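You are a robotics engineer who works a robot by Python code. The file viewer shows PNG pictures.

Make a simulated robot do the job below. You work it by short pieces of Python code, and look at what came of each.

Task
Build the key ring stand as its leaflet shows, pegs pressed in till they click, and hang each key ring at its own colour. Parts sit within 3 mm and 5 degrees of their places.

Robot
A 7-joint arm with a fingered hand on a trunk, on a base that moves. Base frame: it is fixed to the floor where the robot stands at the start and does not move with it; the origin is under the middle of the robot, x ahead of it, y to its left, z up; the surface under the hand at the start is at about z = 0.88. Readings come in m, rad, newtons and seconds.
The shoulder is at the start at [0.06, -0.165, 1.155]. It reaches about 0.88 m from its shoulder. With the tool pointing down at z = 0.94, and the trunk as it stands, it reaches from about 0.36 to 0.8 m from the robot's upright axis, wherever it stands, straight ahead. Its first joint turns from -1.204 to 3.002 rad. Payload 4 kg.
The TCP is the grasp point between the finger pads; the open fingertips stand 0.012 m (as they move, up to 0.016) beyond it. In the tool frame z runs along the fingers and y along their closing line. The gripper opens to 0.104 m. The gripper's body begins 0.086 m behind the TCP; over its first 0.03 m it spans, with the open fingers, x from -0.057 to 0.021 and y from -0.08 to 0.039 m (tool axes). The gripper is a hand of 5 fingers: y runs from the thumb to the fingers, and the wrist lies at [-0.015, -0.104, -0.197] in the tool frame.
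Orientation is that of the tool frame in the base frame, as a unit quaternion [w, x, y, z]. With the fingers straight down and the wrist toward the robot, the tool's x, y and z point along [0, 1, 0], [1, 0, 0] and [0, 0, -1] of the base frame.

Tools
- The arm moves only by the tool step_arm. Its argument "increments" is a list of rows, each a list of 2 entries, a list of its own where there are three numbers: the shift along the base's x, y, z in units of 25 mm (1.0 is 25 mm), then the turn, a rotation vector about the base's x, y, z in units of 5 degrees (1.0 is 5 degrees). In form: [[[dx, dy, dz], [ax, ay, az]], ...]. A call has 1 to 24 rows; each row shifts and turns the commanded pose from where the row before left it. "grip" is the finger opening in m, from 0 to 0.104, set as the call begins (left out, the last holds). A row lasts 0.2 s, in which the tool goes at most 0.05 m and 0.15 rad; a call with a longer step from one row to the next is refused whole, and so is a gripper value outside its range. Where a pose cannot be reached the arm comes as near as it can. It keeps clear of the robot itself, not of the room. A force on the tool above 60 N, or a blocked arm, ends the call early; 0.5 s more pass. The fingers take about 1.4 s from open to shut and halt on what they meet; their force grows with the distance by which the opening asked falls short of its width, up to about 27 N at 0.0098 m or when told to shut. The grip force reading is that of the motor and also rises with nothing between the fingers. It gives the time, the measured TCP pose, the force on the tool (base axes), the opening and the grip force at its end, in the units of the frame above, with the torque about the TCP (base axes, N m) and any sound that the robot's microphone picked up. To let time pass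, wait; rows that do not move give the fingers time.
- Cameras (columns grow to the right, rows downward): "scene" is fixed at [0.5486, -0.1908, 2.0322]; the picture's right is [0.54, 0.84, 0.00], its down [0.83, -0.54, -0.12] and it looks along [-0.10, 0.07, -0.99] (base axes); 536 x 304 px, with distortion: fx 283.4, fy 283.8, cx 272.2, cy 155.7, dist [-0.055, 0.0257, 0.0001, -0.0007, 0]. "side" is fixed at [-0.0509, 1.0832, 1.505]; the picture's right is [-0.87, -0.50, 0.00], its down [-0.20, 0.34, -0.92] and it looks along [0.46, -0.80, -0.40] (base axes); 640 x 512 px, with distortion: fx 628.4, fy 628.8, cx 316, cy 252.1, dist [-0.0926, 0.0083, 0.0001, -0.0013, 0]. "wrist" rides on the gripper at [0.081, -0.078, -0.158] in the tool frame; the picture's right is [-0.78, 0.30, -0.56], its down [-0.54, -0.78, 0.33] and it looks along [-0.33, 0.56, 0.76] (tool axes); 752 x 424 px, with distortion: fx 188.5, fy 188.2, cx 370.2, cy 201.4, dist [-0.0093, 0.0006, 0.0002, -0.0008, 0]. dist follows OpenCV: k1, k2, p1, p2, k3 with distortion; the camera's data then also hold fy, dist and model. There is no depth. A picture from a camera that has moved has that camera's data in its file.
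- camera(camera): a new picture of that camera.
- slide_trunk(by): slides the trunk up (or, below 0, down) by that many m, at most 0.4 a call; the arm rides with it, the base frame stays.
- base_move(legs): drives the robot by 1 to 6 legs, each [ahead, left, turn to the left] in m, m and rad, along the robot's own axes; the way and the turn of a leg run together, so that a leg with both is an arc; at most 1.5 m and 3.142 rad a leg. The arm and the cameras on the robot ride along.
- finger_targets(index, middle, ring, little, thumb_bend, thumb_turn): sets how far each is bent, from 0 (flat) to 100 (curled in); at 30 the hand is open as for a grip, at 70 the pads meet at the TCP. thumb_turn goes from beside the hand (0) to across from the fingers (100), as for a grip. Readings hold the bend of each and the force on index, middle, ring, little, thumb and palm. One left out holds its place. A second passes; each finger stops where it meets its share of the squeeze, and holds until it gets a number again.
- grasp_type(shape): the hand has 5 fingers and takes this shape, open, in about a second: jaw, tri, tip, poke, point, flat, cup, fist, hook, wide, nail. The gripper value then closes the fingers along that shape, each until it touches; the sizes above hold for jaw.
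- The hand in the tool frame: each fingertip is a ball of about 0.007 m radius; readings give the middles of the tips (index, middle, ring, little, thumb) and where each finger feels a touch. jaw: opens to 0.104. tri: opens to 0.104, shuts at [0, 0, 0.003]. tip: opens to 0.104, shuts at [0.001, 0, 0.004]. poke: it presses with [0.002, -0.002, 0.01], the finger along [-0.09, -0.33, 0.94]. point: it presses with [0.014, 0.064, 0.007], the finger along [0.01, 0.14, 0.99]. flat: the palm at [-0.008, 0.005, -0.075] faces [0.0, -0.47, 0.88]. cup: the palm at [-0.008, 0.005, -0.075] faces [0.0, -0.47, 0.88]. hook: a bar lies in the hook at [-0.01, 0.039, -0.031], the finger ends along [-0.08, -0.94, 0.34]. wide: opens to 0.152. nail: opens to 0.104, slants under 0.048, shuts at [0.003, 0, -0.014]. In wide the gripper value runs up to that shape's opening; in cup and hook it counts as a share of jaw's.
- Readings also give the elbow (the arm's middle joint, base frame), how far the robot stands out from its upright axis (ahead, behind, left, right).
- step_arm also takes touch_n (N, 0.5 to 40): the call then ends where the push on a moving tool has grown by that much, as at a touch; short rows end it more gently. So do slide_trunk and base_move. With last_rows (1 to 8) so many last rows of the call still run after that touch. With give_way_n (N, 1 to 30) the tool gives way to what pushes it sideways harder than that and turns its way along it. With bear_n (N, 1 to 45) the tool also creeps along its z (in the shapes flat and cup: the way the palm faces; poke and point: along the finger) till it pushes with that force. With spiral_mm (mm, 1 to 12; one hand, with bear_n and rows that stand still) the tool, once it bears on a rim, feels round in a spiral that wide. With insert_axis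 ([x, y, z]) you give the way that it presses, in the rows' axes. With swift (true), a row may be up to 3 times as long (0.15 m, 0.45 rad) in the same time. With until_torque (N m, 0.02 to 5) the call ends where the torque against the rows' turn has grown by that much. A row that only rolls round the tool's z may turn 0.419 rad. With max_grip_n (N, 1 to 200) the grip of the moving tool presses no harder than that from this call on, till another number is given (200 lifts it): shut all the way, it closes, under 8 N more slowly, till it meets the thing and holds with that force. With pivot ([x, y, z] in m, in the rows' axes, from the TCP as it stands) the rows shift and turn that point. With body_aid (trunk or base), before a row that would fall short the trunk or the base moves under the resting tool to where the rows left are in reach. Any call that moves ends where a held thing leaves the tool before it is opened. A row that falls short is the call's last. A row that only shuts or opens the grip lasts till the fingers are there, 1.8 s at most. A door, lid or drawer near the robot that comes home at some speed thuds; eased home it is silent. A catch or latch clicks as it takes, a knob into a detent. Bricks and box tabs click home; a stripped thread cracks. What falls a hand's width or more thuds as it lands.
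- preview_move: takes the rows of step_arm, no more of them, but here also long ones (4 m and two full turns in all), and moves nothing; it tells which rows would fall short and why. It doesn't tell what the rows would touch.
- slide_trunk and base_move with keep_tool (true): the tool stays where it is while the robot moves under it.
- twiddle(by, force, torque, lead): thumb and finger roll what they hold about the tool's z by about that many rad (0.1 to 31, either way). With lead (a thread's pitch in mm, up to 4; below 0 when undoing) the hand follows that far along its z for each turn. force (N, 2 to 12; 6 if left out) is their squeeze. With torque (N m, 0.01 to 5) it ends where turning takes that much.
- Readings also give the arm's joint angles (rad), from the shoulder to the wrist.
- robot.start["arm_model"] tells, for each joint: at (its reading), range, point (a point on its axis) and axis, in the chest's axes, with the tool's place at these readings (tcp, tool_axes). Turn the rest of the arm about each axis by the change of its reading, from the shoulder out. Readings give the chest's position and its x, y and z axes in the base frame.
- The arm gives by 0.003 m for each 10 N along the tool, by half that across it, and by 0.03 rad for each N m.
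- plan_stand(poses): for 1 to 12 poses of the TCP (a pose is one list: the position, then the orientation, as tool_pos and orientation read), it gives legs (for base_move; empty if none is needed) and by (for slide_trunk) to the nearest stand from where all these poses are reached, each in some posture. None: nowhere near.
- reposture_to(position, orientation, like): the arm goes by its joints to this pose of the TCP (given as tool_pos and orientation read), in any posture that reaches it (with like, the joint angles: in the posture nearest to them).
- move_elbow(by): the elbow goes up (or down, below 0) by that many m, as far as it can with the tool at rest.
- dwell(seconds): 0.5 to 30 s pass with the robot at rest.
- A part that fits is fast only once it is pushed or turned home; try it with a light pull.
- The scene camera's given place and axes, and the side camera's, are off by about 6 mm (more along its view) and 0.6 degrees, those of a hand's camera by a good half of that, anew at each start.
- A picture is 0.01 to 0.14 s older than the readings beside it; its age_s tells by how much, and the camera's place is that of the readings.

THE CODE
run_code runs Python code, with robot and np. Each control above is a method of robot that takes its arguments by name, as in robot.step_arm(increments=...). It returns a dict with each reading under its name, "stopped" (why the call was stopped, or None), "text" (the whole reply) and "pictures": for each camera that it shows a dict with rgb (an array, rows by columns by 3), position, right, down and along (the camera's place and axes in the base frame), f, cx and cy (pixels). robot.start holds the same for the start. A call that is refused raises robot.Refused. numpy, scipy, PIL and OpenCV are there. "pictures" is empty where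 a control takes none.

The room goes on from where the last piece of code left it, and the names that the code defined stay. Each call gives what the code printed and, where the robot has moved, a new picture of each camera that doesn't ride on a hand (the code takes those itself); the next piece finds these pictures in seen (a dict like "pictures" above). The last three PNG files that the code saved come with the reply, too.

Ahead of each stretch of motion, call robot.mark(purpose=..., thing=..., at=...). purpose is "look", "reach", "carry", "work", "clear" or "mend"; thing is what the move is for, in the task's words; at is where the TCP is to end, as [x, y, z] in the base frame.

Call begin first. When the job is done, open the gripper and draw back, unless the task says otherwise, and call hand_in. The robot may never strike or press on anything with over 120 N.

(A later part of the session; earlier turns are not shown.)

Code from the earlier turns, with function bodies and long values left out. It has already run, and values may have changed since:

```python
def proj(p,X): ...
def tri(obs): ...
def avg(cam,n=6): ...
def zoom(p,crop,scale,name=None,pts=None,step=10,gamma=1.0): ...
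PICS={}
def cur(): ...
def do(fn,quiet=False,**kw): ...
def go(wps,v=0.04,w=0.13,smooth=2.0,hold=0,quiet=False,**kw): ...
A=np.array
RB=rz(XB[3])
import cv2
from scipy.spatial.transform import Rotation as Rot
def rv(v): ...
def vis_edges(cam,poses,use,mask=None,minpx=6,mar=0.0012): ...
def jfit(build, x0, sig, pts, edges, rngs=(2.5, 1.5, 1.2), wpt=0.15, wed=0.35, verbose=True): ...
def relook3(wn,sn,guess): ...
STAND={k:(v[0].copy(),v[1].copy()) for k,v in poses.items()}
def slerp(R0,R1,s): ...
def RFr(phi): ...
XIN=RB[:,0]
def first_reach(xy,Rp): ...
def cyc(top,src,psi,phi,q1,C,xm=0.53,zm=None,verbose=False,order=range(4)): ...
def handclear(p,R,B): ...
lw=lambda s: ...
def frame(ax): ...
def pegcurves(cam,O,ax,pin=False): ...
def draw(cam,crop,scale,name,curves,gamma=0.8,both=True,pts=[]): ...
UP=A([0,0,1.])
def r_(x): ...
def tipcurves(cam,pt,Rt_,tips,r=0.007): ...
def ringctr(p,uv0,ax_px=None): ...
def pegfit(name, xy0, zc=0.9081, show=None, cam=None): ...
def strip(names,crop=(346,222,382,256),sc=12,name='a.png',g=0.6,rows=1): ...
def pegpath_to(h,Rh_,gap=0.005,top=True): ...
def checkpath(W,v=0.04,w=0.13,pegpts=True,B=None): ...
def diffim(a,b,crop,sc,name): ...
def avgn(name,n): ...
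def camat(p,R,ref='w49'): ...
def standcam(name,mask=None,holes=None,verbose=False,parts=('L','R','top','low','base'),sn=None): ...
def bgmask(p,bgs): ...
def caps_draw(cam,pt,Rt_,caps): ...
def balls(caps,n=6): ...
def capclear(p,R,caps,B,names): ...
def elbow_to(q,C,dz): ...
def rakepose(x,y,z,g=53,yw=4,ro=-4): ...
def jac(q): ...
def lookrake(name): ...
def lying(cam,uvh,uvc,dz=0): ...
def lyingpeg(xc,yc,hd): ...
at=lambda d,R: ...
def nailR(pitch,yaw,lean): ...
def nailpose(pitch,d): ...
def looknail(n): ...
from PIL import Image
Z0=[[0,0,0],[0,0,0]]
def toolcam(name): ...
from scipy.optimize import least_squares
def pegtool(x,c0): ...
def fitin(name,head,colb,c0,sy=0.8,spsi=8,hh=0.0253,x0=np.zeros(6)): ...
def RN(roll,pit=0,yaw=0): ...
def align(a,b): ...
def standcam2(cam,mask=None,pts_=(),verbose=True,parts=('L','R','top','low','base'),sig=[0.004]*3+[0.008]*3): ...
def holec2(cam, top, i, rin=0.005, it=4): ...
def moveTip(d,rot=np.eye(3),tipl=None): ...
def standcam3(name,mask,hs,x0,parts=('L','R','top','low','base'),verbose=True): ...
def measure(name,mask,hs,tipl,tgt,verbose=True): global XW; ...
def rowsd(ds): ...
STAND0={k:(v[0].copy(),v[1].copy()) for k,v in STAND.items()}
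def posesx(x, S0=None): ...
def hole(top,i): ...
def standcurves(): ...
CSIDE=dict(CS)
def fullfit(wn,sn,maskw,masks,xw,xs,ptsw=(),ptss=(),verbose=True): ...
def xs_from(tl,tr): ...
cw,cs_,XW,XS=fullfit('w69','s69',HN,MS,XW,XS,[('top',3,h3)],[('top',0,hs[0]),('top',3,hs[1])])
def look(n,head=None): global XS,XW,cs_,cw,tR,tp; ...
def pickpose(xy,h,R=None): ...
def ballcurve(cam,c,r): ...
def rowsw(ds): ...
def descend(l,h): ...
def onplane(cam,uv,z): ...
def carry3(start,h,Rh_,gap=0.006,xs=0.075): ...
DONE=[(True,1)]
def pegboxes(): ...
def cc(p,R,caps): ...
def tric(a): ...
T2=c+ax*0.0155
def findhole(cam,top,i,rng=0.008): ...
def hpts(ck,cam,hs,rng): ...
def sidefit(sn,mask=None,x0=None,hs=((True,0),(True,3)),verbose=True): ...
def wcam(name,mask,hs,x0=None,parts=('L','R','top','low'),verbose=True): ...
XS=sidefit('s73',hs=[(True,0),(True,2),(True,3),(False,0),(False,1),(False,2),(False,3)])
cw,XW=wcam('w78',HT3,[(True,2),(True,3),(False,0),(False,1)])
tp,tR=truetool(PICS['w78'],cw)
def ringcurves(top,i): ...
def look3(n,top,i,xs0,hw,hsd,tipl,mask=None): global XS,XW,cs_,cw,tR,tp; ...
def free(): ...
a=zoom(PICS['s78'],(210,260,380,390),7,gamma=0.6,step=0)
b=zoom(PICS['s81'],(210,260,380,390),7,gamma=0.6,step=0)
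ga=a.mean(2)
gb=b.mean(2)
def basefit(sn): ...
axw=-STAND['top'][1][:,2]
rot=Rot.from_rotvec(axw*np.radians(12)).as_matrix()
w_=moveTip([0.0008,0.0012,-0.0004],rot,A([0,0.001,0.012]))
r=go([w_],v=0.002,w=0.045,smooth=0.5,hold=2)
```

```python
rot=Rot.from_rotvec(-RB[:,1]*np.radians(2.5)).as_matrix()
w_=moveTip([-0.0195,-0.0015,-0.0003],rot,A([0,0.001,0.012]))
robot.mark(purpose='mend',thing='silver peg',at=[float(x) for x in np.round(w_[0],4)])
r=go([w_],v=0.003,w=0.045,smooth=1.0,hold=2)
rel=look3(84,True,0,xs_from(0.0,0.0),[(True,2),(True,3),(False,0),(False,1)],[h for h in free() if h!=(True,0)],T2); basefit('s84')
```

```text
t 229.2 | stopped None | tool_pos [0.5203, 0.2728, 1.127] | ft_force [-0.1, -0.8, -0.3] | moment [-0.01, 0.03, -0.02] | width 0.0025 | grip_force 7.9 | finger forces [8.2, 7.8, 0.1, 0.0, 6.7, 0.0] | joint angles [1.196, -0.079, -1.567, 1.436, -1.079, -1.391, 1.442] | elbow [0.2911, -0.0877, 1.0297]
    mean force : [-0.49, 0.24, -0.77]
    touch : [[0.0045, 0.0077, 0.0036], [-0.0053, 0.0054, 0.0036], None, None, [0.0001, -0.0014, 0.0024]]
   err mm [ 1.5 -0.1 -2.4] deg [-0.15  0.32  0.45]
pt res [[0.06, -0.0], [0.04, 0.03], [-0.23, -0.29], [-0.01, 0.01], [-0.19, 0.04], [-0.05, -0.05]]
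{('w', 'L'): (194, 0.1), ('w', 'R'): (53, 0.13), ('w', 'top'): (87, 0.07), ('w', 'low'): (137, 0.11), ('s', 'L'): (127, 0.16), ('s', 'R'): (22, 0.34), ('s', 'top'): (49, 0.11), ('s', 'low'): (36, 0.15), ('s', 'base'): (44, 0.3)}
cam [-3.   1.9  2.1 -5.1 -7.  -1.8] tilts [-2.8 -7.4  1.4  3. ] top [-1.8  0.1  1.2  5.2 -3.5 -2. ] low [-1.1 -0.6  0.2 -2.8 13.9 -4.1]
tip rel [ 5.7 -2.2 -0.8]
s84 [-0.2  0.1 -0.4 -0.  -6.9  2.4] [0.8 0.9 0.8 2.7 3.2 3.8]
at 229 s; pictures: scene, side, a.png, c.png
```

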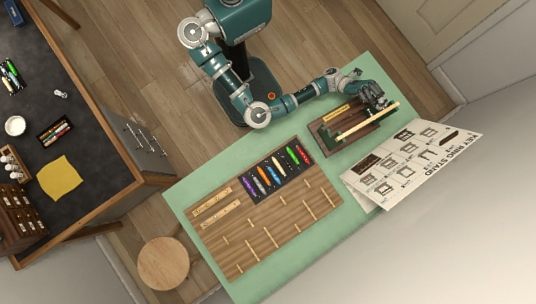

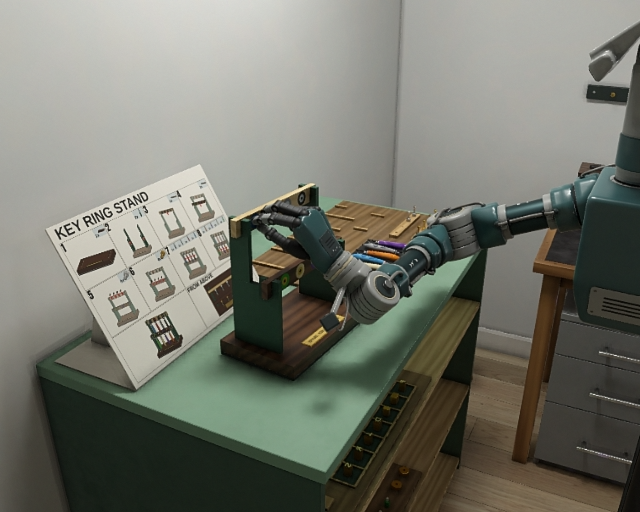

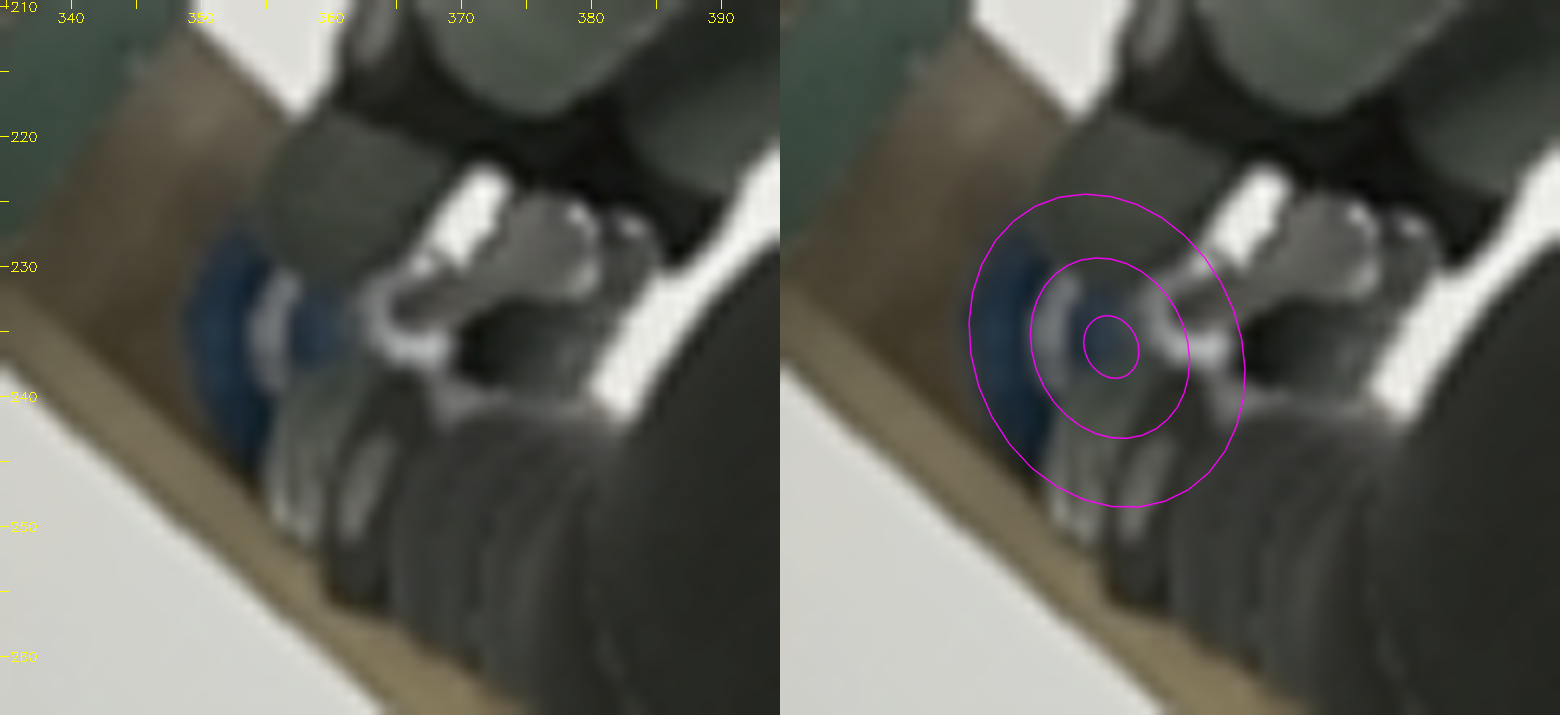

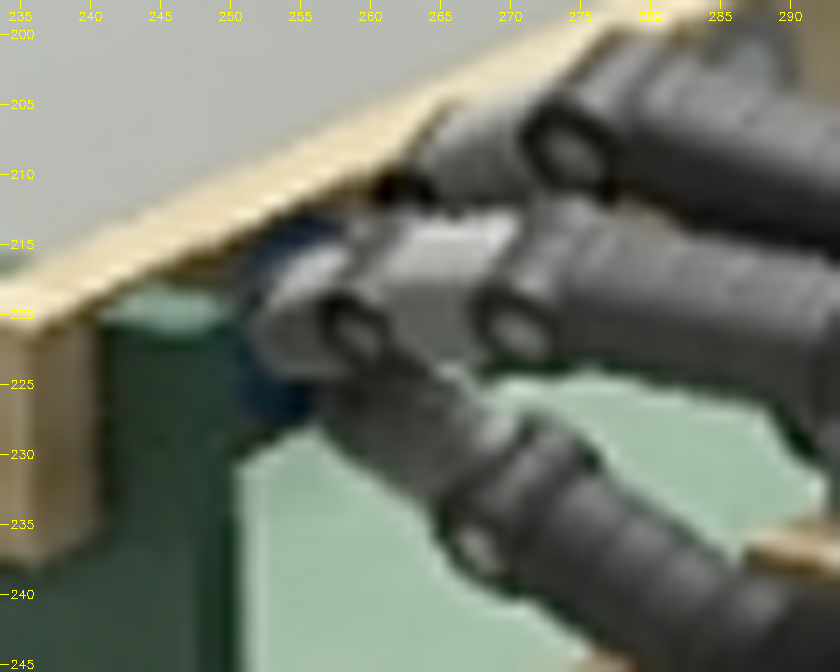

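```python
def headout(cam,top,i,uv):
    n=STAND['top' if top else 'low'][1][:,2]; h=hole(top,i)
    s=least_squares(lambda x:proj(cam,h+n*x[0])-A(uv),[0.027],x_scale=0.001); return round(s.x[0]*1000,1),np.round(s.fun,2)
print('blue',headout(cw,True,0,(376.7,228.6)),'collar top',headout(cw,True,0,(366.3,233.8)))
draw(cw,(350,215,400,290),10,'/tmp/a.png',pegcurves(cw,hole(True,0),STAND['top'][1][:,2])+pegcurves(cw,hole(True,1),STAND['top'][1][:,2]),gamma=0.6)
SV=dict(STAND); XSsave=XS.copy()
x=sidefit('s73',hs=[(True,0),(True,2),(True,3),(False,0),(False,1),(False,2),(False,3)],verbose=False)
s_=dict(CSIDE); s_['rgb']=PICS['s73']['rgb']; print('red',headout(s_,True,1,(283.4,216.1)))
draw(s_,(260,200,295,225),25,'/tmp/b.png',pegcurves(s_,hole(True,1),STAND['top'][1][:,2]),gamma=0.8)
STAND.update(SV); XS=XSsave
```

```text
blue (np.float64(29.9), array([-0.48, -0.92])) collar top (np.float64(11.7), array([-0.38, -0.72]))
tilts [ 0.8 -5.2  4.  -1.1] top [-1.1 -0.1 -0.1 -0.6 -6.8 -1.5] low [-0.7 -0.2 -0.  -0.8 -9.6 -0.2]
red (np.float64(26.9), array([ 0.03, -0.11]))
at 229 s; pictures: a.png, b.png
```

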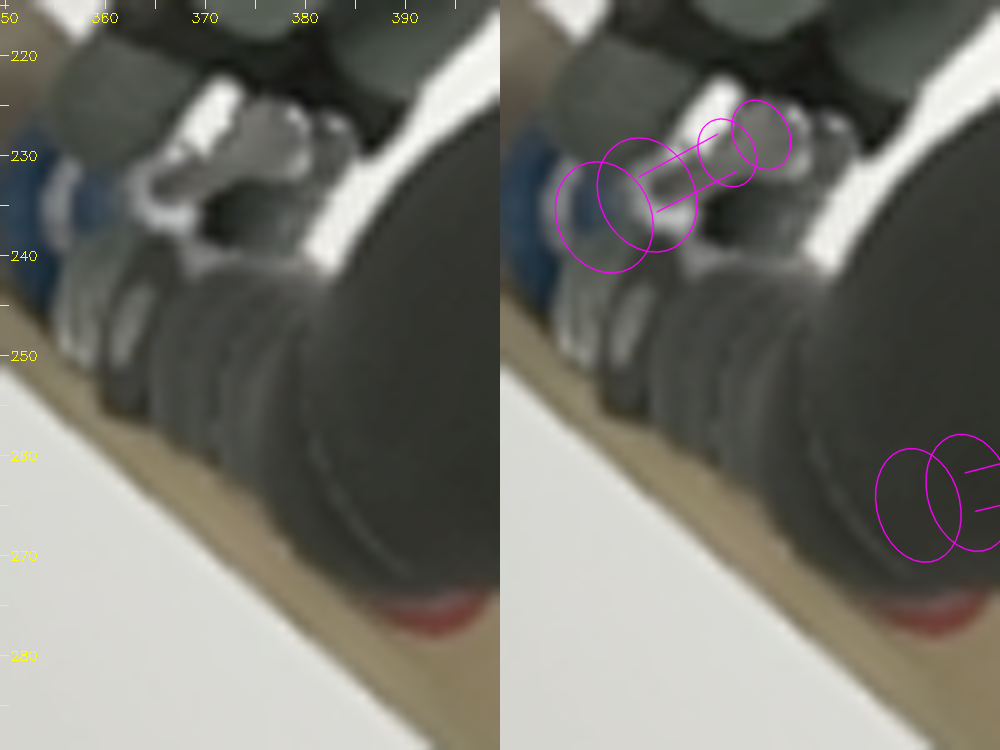

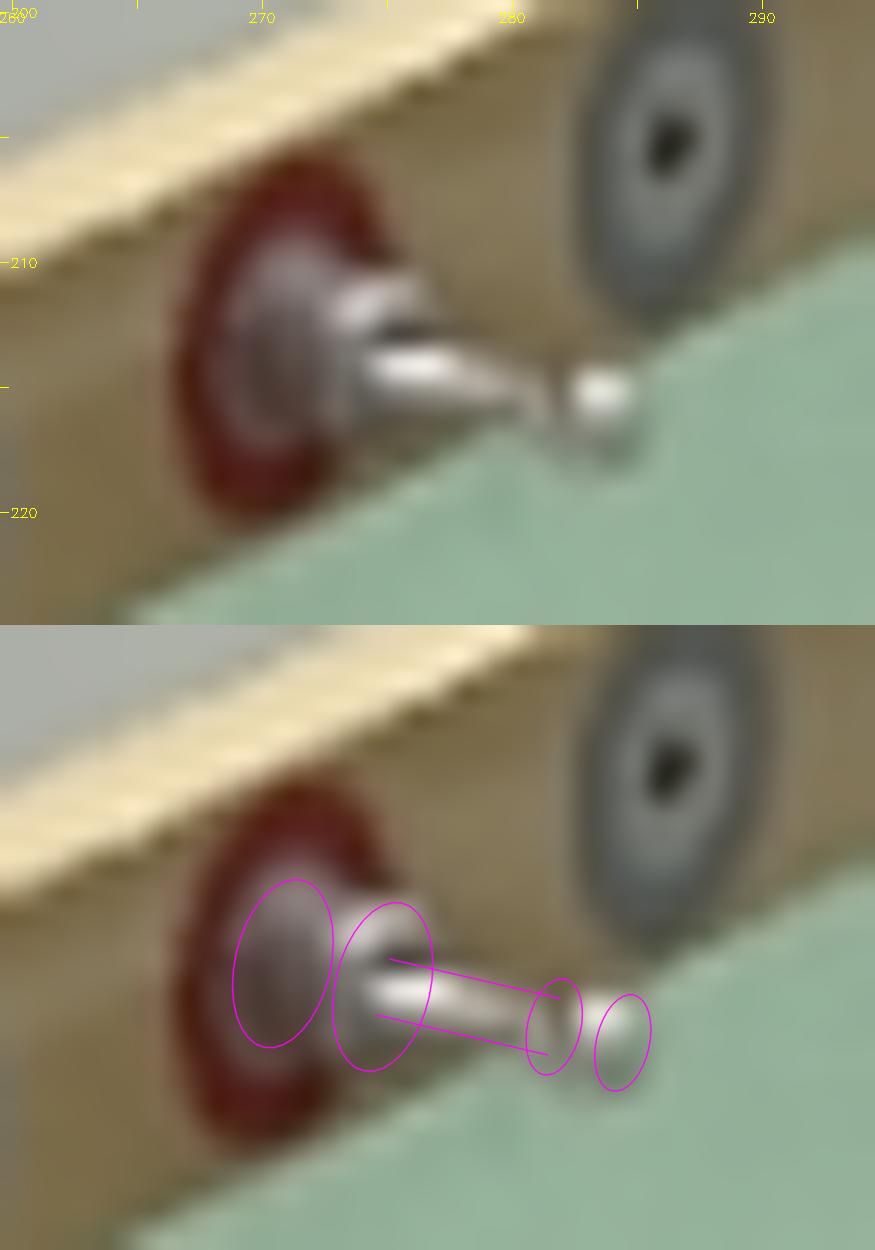

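```python
robot.mark(purpose='mend',thing='silver peg',at=[float(x) for x in np.round(cur()[0]-XIN*0.0095,4)])
r=do('step_arm',increments=[Z0],grip=0.012); print(r['fingertips'])
HW0=[(True,2),(True,3),(False,0),(False,1)]; HS0=[h for h in free() if h!=(True,0)]
rel=look3(85,True,0,xs_from(0.0,0.0),HW0,HS0,T2)
```

```text
t 230.8 | stopped None | tool_pos [0.5203, 0.2727, 1.1272] | ft_force [0.4, -0.5, -1.5] | moment [0.01, 0.0, 0.01] | width 0.0119 | grip_force 0.1 | finger forces [0.1, 0.1, 0.0, 0.0, 0.0, 0.0] | joint angles [1.196, -0.079, -1.566, 1.436, -1.079, -1.391, 1.443] | elbow [0.2911, -0.0877, 1.0297]
    mean force : [-0.04, 0.02, -0.05]
[[0.0088, 0.0141, 0.0036], [-0.0092, 0.0128, 0.0041], [-0.0253, -0.0069, -0.0579], [-0.0368, -0.0078, -0.0652], [-0.0008, -0.0132, 0.0032]]
no hole s True 3 0.22
pt res [[-0.05, 0.02], [-0.08, 0.02], [-0.06, -0.12], [-0.01, -0.05], [-0.07, -0.27]]
{('w', 'L'): (192, 0.11), ('w', 'R'): (48, 0.12), ('w', 'top'): (82, 0.07), ('w', 'low'): (151, 0.17), ('s', 'L'): (128, 0.18), ('s', 'R'): (21, 0.29), ('s', 'top'): (49, 0.1), ('s', 'low'): (36, 0.18), ('s', 'base'): (44, 0.29)}
cam [-2.7  1.5  2.5 -2.5 -5.2 -2.2] tilts [-1.1 -7.7 -0.  -0.5] top [ -1.    0.4   0.2  -1.1 -29.6  -3.4] low [-0.7 -0.5  0.2 -0.7 16.4 -1.3]
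tip rel [ 5.2 -3.2  0.9]
at 231 s; pictures: scene, side, a.png, c.png
```

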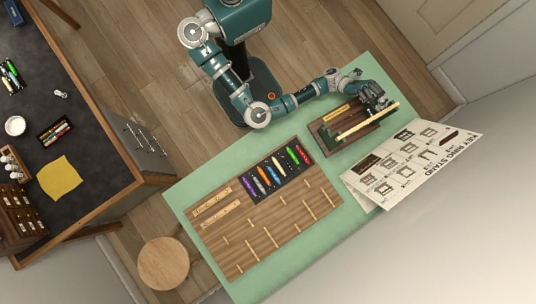

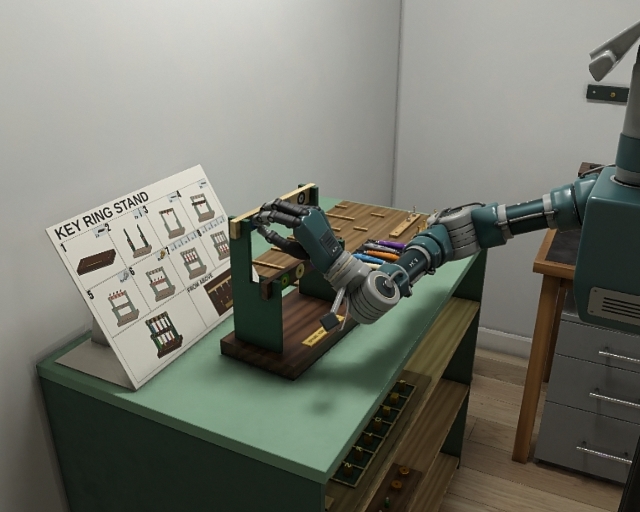

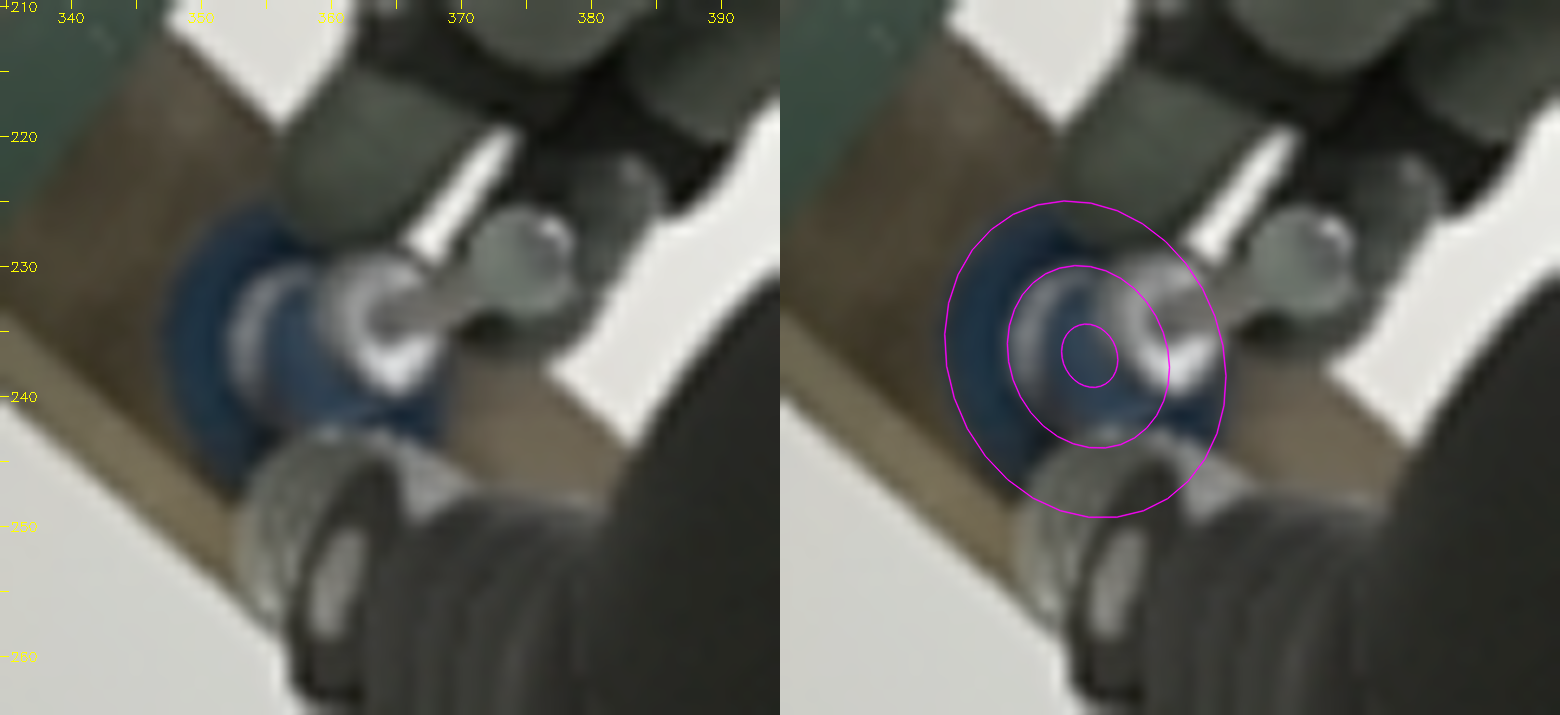

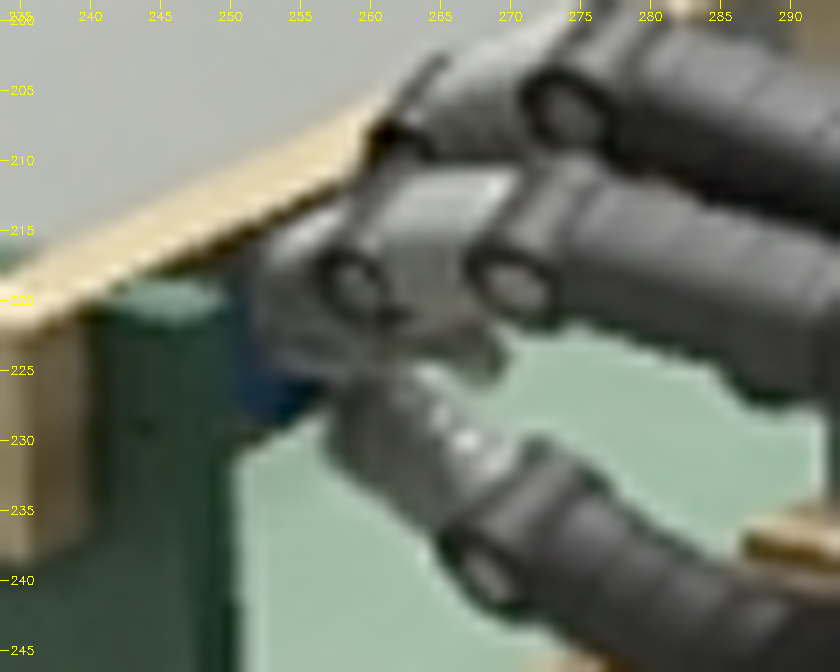

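```python
print('wrist',headout(cw,True,0,(374.7,229.8)),'top',headout(cw,True,0,(364.4,234.3)))
PICS['s85b']=dict(CSIDE); PICS['s85b']['rgb']=avg('side',12)['rgb']
print('side',headout(cs_,True,0,(267.9,224.2)))
P,e_=tri([(cw,A([374.7,229.8])),(cs_,A([267.9,224.2]))]); print(np.round(RB.T@(P-hole(True,0))*1000,1),e_,'in tool',np.round(tR.T@(P-tp)*1000,1))
n=STAND['top'][1][:,2]
draw(cw,(345,218,385,250),19,'/tmp/a.png',pegcurves(cw,hole(True,0),n)+ringcurves(True,0),gamma=0.6)
draw(PICS['s85b'],(246,210,281,235),25,'/tmp/b.png',pegcurves(cs_,hole(True,0),n),gamma=0.7)
```

```text
wrist (np.float64(30.3), array([-0.46, -0.91])) top (np.float64(12.0), array([-0.19, -0.38]))
side (np.float64(29.0), array([-0.21,  0.77]))
[-28.4  -1.3  -0. ] [array([-0.1,  0. ]), array([ 0., -0.])] in tool [  2.1   1.5 -15.1]
at 231 s; pictures: a.png, b.png
```

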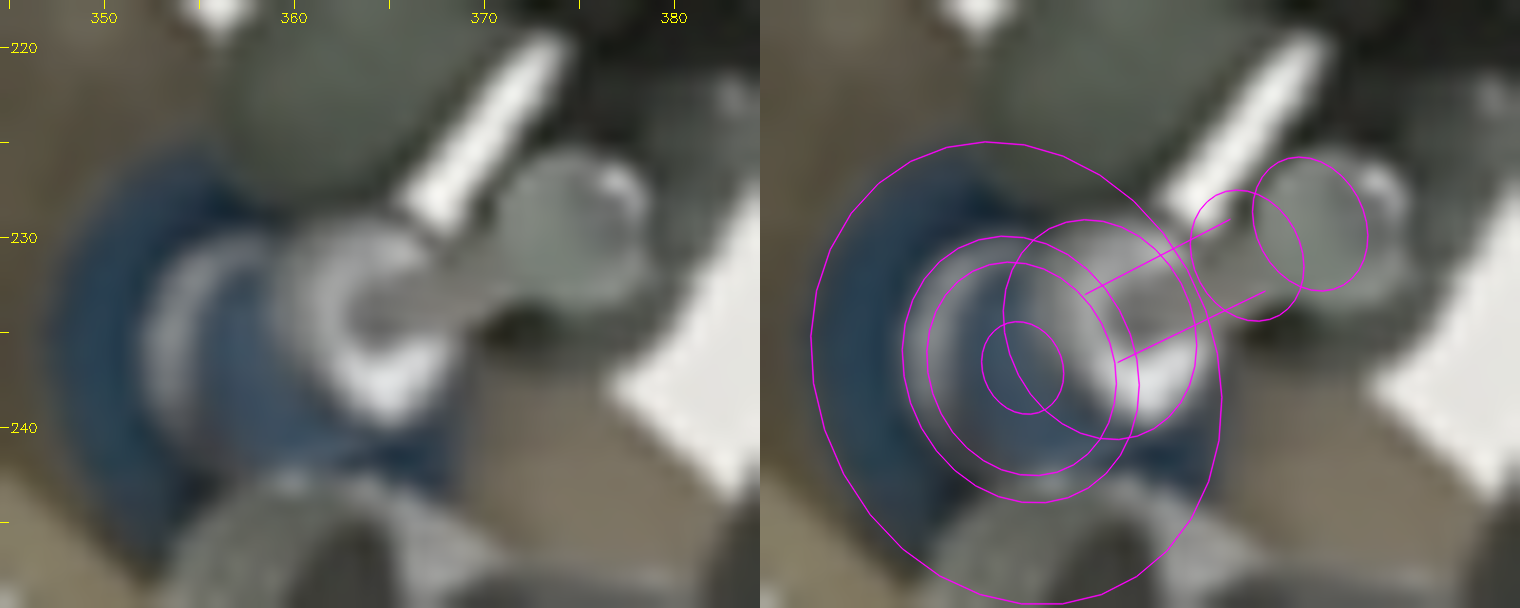

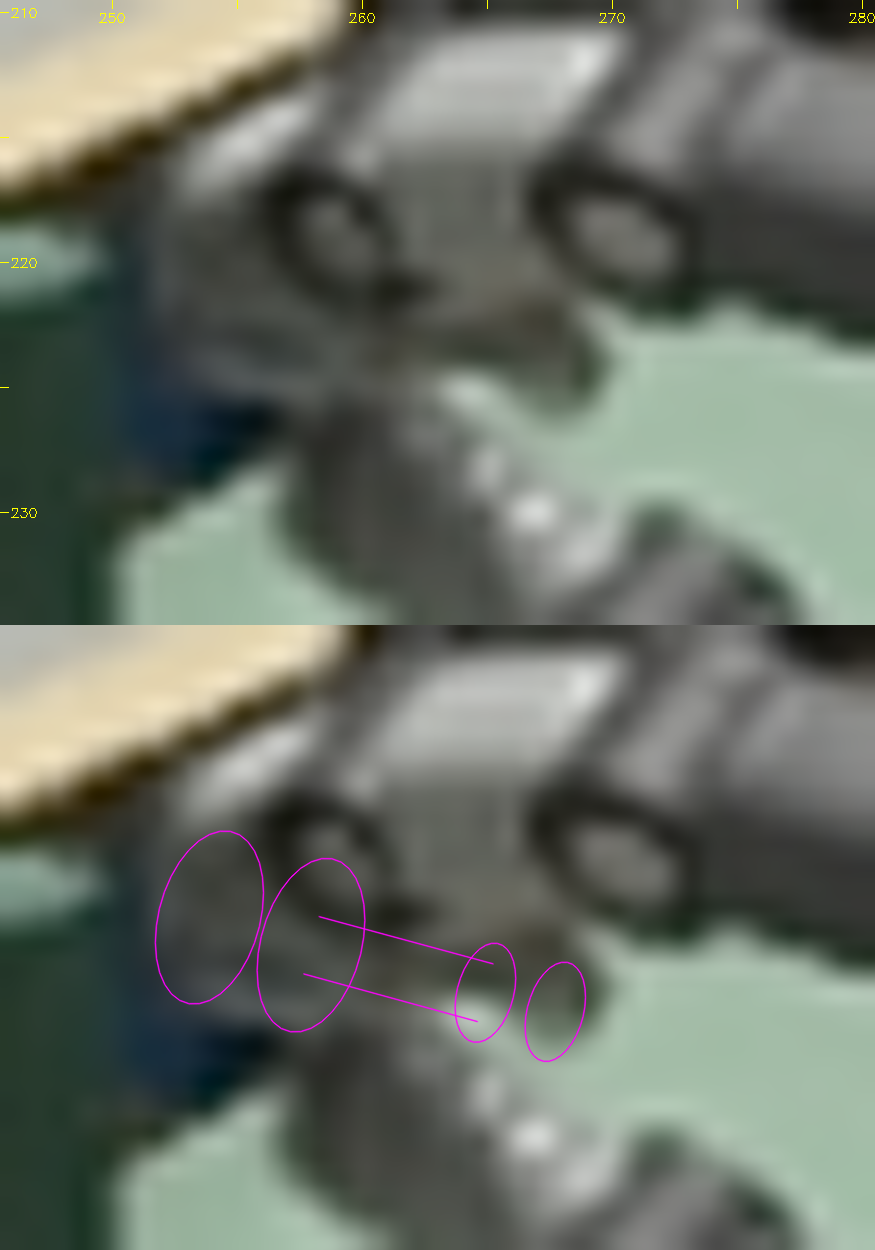

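```python
CT=hole(True,0)+(P-hole(True,0))*(10.1/28.4); lc=tR.T@(CT-tp); print('collar top in tool',np.round(lc*1000,1))
d=RB.T@tR@(lc-A([0,0.0,0.0118]))*1000; print('move',np.round(d,1))
r=do('step_arm',increments=rowsd([d*A([0.35,0.2,0.2]),d*A([0.4,0.4,0.4]),d*A([0.25,0.4,0.4])]))
r=do('step_arm',increments=[Z0],grip=0.0,max_grip_n=3); print(r['fingertips'])
rel=look3(86,True,0,XS,HW0,HS0,A([0,0,0.0118]))
```

```text
collar top in tool [2.2 0.4 3.2]
move [-8.7  1.8 -0.7]
t 231.9 | stopped None | tool_pos [0.5111, 0.2744, 1.1246] | ft_force [-0.3, 0.0, 0.2] | moment [-0.01, -0.01, 0.02] | width 0.0115 | grip_force 0.0 | finger forces [0.1, 0.0, 0.1, 0.0, 0.1, 0.1] | joint angles [1.185, -0.082, -1.569, 1.454, -1.086, -1.405, 1.426] | elbow [0.2891, -0.0874, 1.0276]
t 233.1 | stopped None | tool_pos [0.5112, 0.2742, 1.125] | ft_force [-1.0, -1.1, 0.9] | moment [0.0, 0.0, 0.01] | width 0.0 | grip_force 2.8 | finger forces [1.3, 0.0, 0.1, 0.1, 2.7, 0.0] | joint angles [1.187, -0.082, -1.569, 1.454, -1.084, -1.403, 1.424] | elbow [0.2891, -0.0874, 1.0276]
    mean force : [-0.13, -0.04, 0.34]
    touch : [[0.0044, 0.0039, -0.0017], None, None, None, [-0.0018, -0.0006, 0.0026]]
[[0.0089, 0.002, 0.0049], [-0.0091, 0.004, 0.0025], [-0.0249, -0.0075, -0.0577], [-0.036, -0.0073, -0.0628], [-0.0001, -0.0067, 0.0032]]
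no hole s True 3 0.17
pt res [[-0.06, 0.06], [-0.05, 0.05], [0.06, -0.13], [-0.01, -0.08], [-0.15, -0.31]]
{('w', 'L'): (195, 0.14), ('w', 'R'): (50, 0.08), ('w', 'top'): (98, 0.06), ('w', 'low'): (146, 0.17), ('s', 'L'): (131, 0.18), ('s', 'R'): (18, 0.21), ('s', 'top'): (65, 0.11), ('s', 'low'): (38, 0.18), ('s', 'base'): (44, 0.29)}
cam [-1.9  0.6  1.9 -4.8 -4.  -2.5] tilts [ 0.4  0.2 -3.   4.3] top [ -0.3   1.    0.3  -1.3 -57.7  -5. ] low [-0.2 -0.1  0.3 -0.9 16.6  2.2]
tip rel [-10.2  -1.3  -0.5]
at 233 s; pictures: scene, side, a.png, c.png
```

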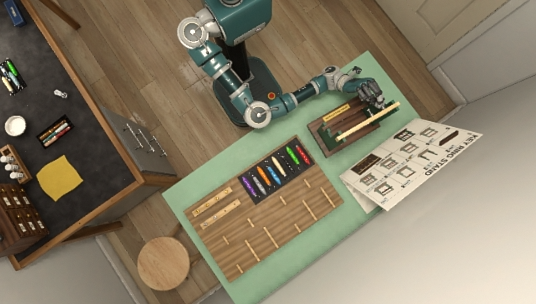

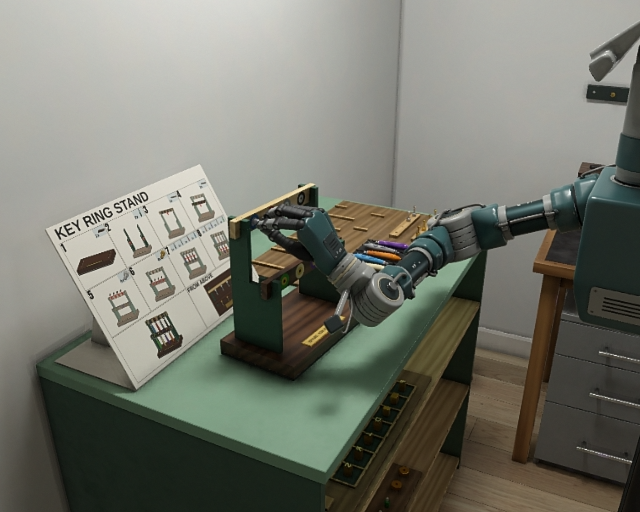

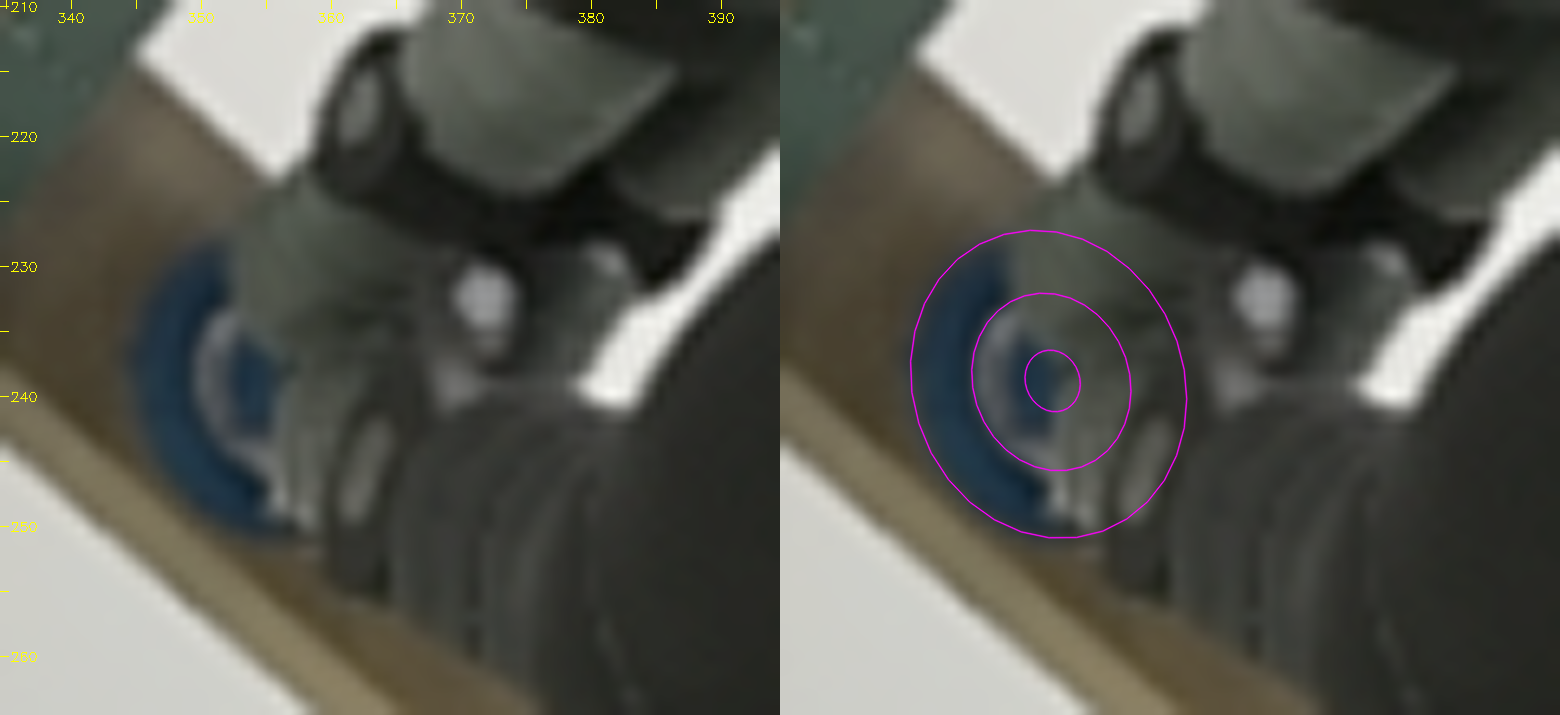

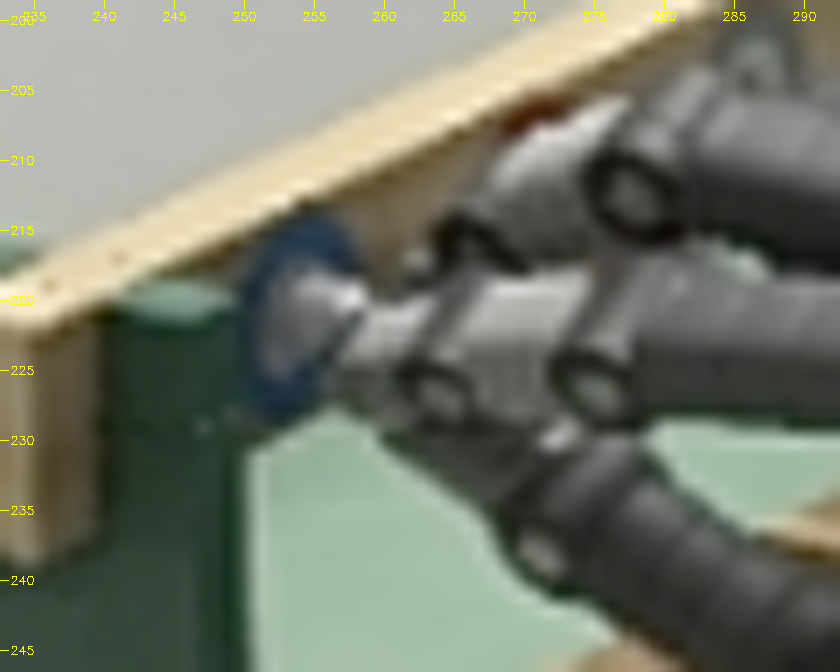

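```python
robot.mark(purpose='work',thing='silver peg',at=[float(x) for x in np.round(cur()[0]+XIN*0.016,4)])
r=do('step_arm',increments=rowsd([[2.5,0.3,0.4],[3,0.3,0.4],[3,0,0.3],[2,0,0.2],[1.6,0,0],[1.4,0,0],[1.3,0,0],[1.2,0,0],[1.0,0,0]]+[[0,0,0]]*2),touch_n=9)
print('heard',r.get('heard'))
rel=look3(87,True,0,xs_from(0.042,0.03),HW0,HS0,A([0,0,0.0118])); basefit('s87')
```

```text
t 235.4 | stopped None | tool_pos [0.5249, 0.2752, 1.1281] | ft_force [-7.3, 0.7, -0.9] | moment [-0.01, 0.0, -0.01] | width 0.0 | grip_force 3.3 | finger forces [4.9, 5.2, 0.0, 0.0, 3.2, 0.0] | joint angles [1.194, -0.089, -1.557, 1.407, -1.086, -1.372, 1.459] | elbow [0.2869, -0.0843, 1.0324]
    mean force : [-7.09, -0.51, -0.42]
    touch : [[0.0046, 0.0043, 0.0088], [-0.0041, 0.0001, 0.009], None, None, [0.0004, -0.0004, 0.0045]]
    heard : snap
heard snap
pt res [[-0.09, -0.05], [-0.07, 0.06], [0.31, -0.07], [0.08, -0.07], [0.04, -0.01], [-0.18, 0.31]]
{('w', 'L'): (127, 0.15), ('w', 'R'): (54, 0.14), ('w', 'top'): (104, 0.05), ('w', 'low'): (149, 0.16), ('s', 'L'): (124, 0.19), ('s', 'R'): (24, 0.24), ('s', 'top'): (50, 0.08), ('s', 'low'): (29, 0.14), ('s', 'base'): (44, 0.24)}
cam [ -0.4   1.6  -0.4  -1.9 -12.   -5.5] tilts [ 41.8  32.9 -10.9  -5.6] top [  8.2   2.8   0.8   0.3  21.3 -11.4] low [ 5.6  1.4  2.4  2.3 72.2 -0.5]
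tip rel [-6.5 -1.6  1. ]
s87 [ 2.1 -0.  -0.3 -2.5 19.8 -5.2] [0.9 0.9 0.8 3.2 3.2 4.4]
at 235 s; pictures: scene, side, a.png, c.png
```

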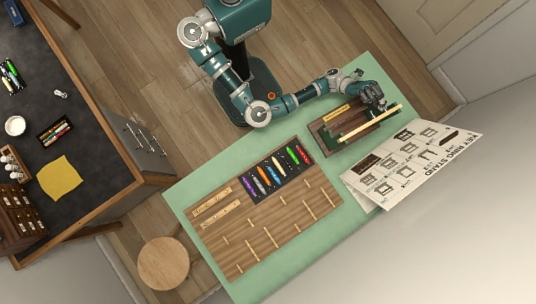

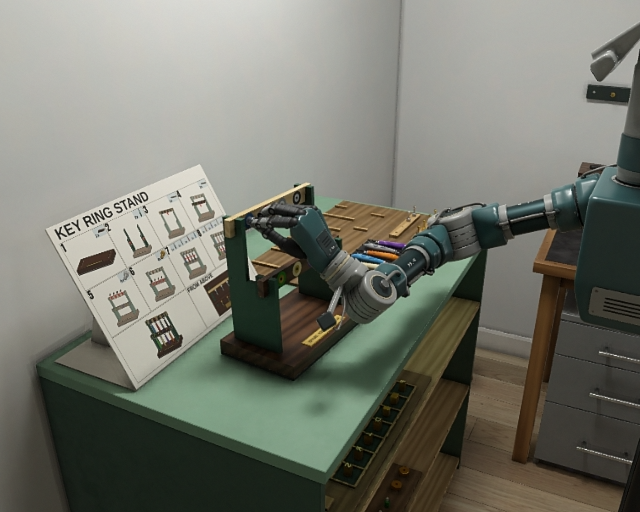

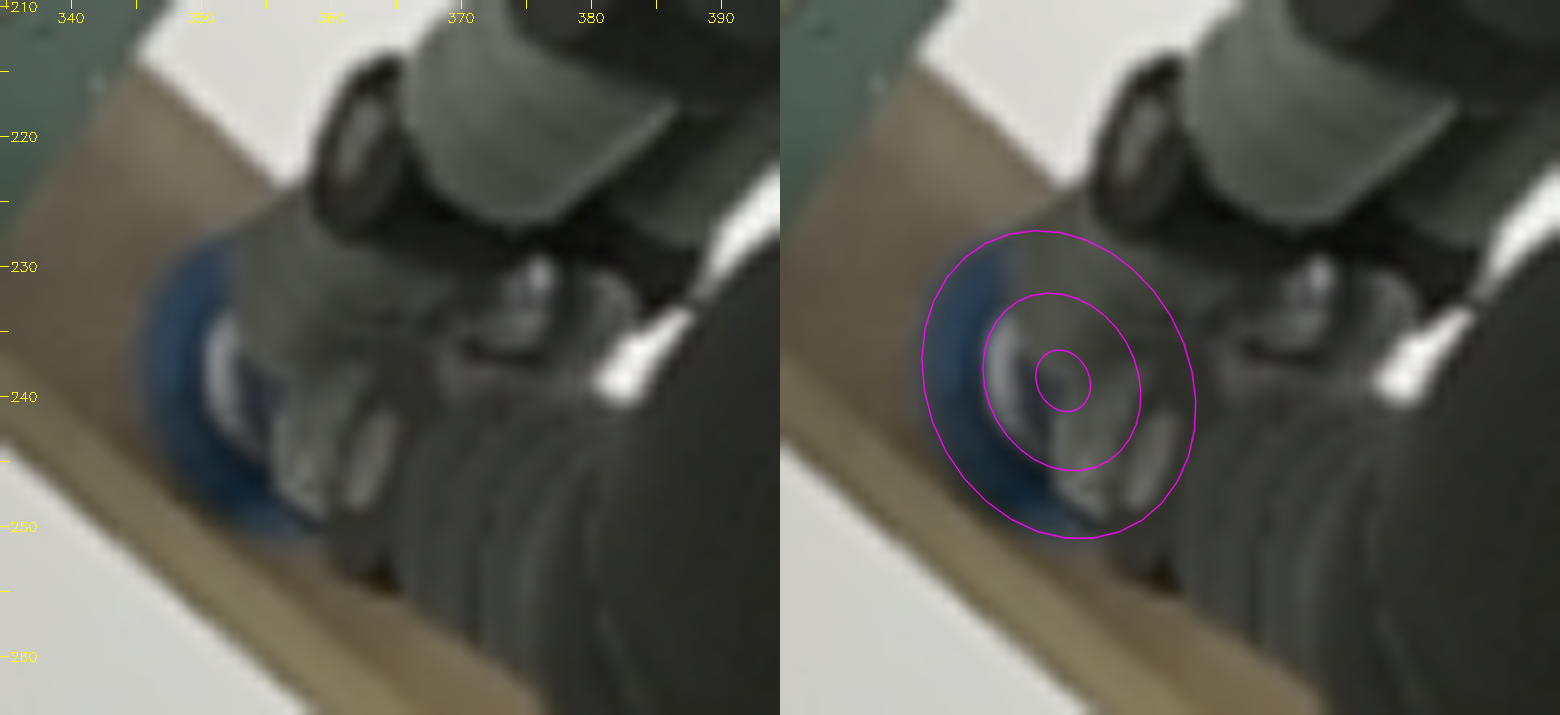

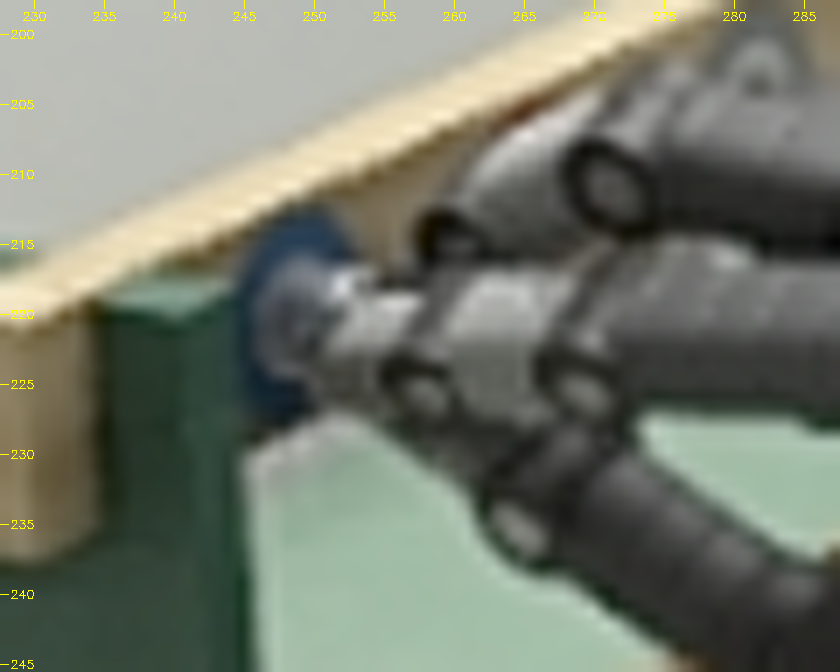

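```python
DONE.append((True,0))
robot.mark(purpose='work',thing='silver peg',at=[float(x) for x in np.round(cur()[0]-XIN*0.018,4)])
r=do('step_arm',increments=rowsd([[-3,-0.3,-0.3],[-4.5,-0.7,-0.4],[-4.5,-0.7,-0.3],[-3.5,-0.4,0],[-2.5,0,0]]+[[0,0,0]]*2))
rel=look3(88,True,0,xs_from(-0.005,-0.003),HW0,HS0,A([0,0,0.0118])); basefit('s88')
```

```text
t 236.9 | stopped None | tool_pos [0.5118, 0.2709, 1.1258] | ft_force [0.6, 1.2, -0.8] | moment [0.0, -0.01, -0.02] | width 0.0 | grip_force 2.6 | finger forces [2.1, 1.5, 0.0, 0.1, 1.9, 0.0] | joint angles [1.187, -0.075, -1.574, 1.463, -1.084, -1.408, 1.426] | elbow [0.2894, -0.0863, 1.0315]
    mean force : [0.36, 0.35, -0.12]
    touch : [[0.0048, 0.0044, 0.0069], [-0.003, 0.0032, 0.0029], None, None, [0.0, 0.002, 0.0033]]
pt res [[0.04, -0.18], [-0.04, -0.01], [-0.6, -0.69], [0.23, 0.36], [0.18, -0.31], [-0.82, 0.01]]
{('w', 'L'): (177, 0.12), ('w', 'R'): (24, 0.12), ('w', 'top'): (89, 0.25), ('w', 'low'): (85, 0.55), ('s', 'L'): (123, 0.18), ('s', 'R'): (29, 0.31), ('s', 'top'): (37, 0.29), ('s', 'low'): (39, 0.44), ('s', 'base'): (45, 0.28)}
cam [ 3.6 -1.7  2.9 -1.5  0.5  9.9] tilts [ -9.5 -11.6   8.4  -6.1] top [-0.7  1.8 -2.4 -5.   4.1 44.8] low [ 3.1 -0.1 -0.   2.3  6.5 52.5]
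tip rel [-0.4 -5.3  2.7]
s88 [-0.3  0.1 -0.5  0.3 -6.1 -0. ] [0.8 0.9 0.8 2.7 3.1 3.7]
at 237 s; pictures: scene, side, a.png, c.png
```

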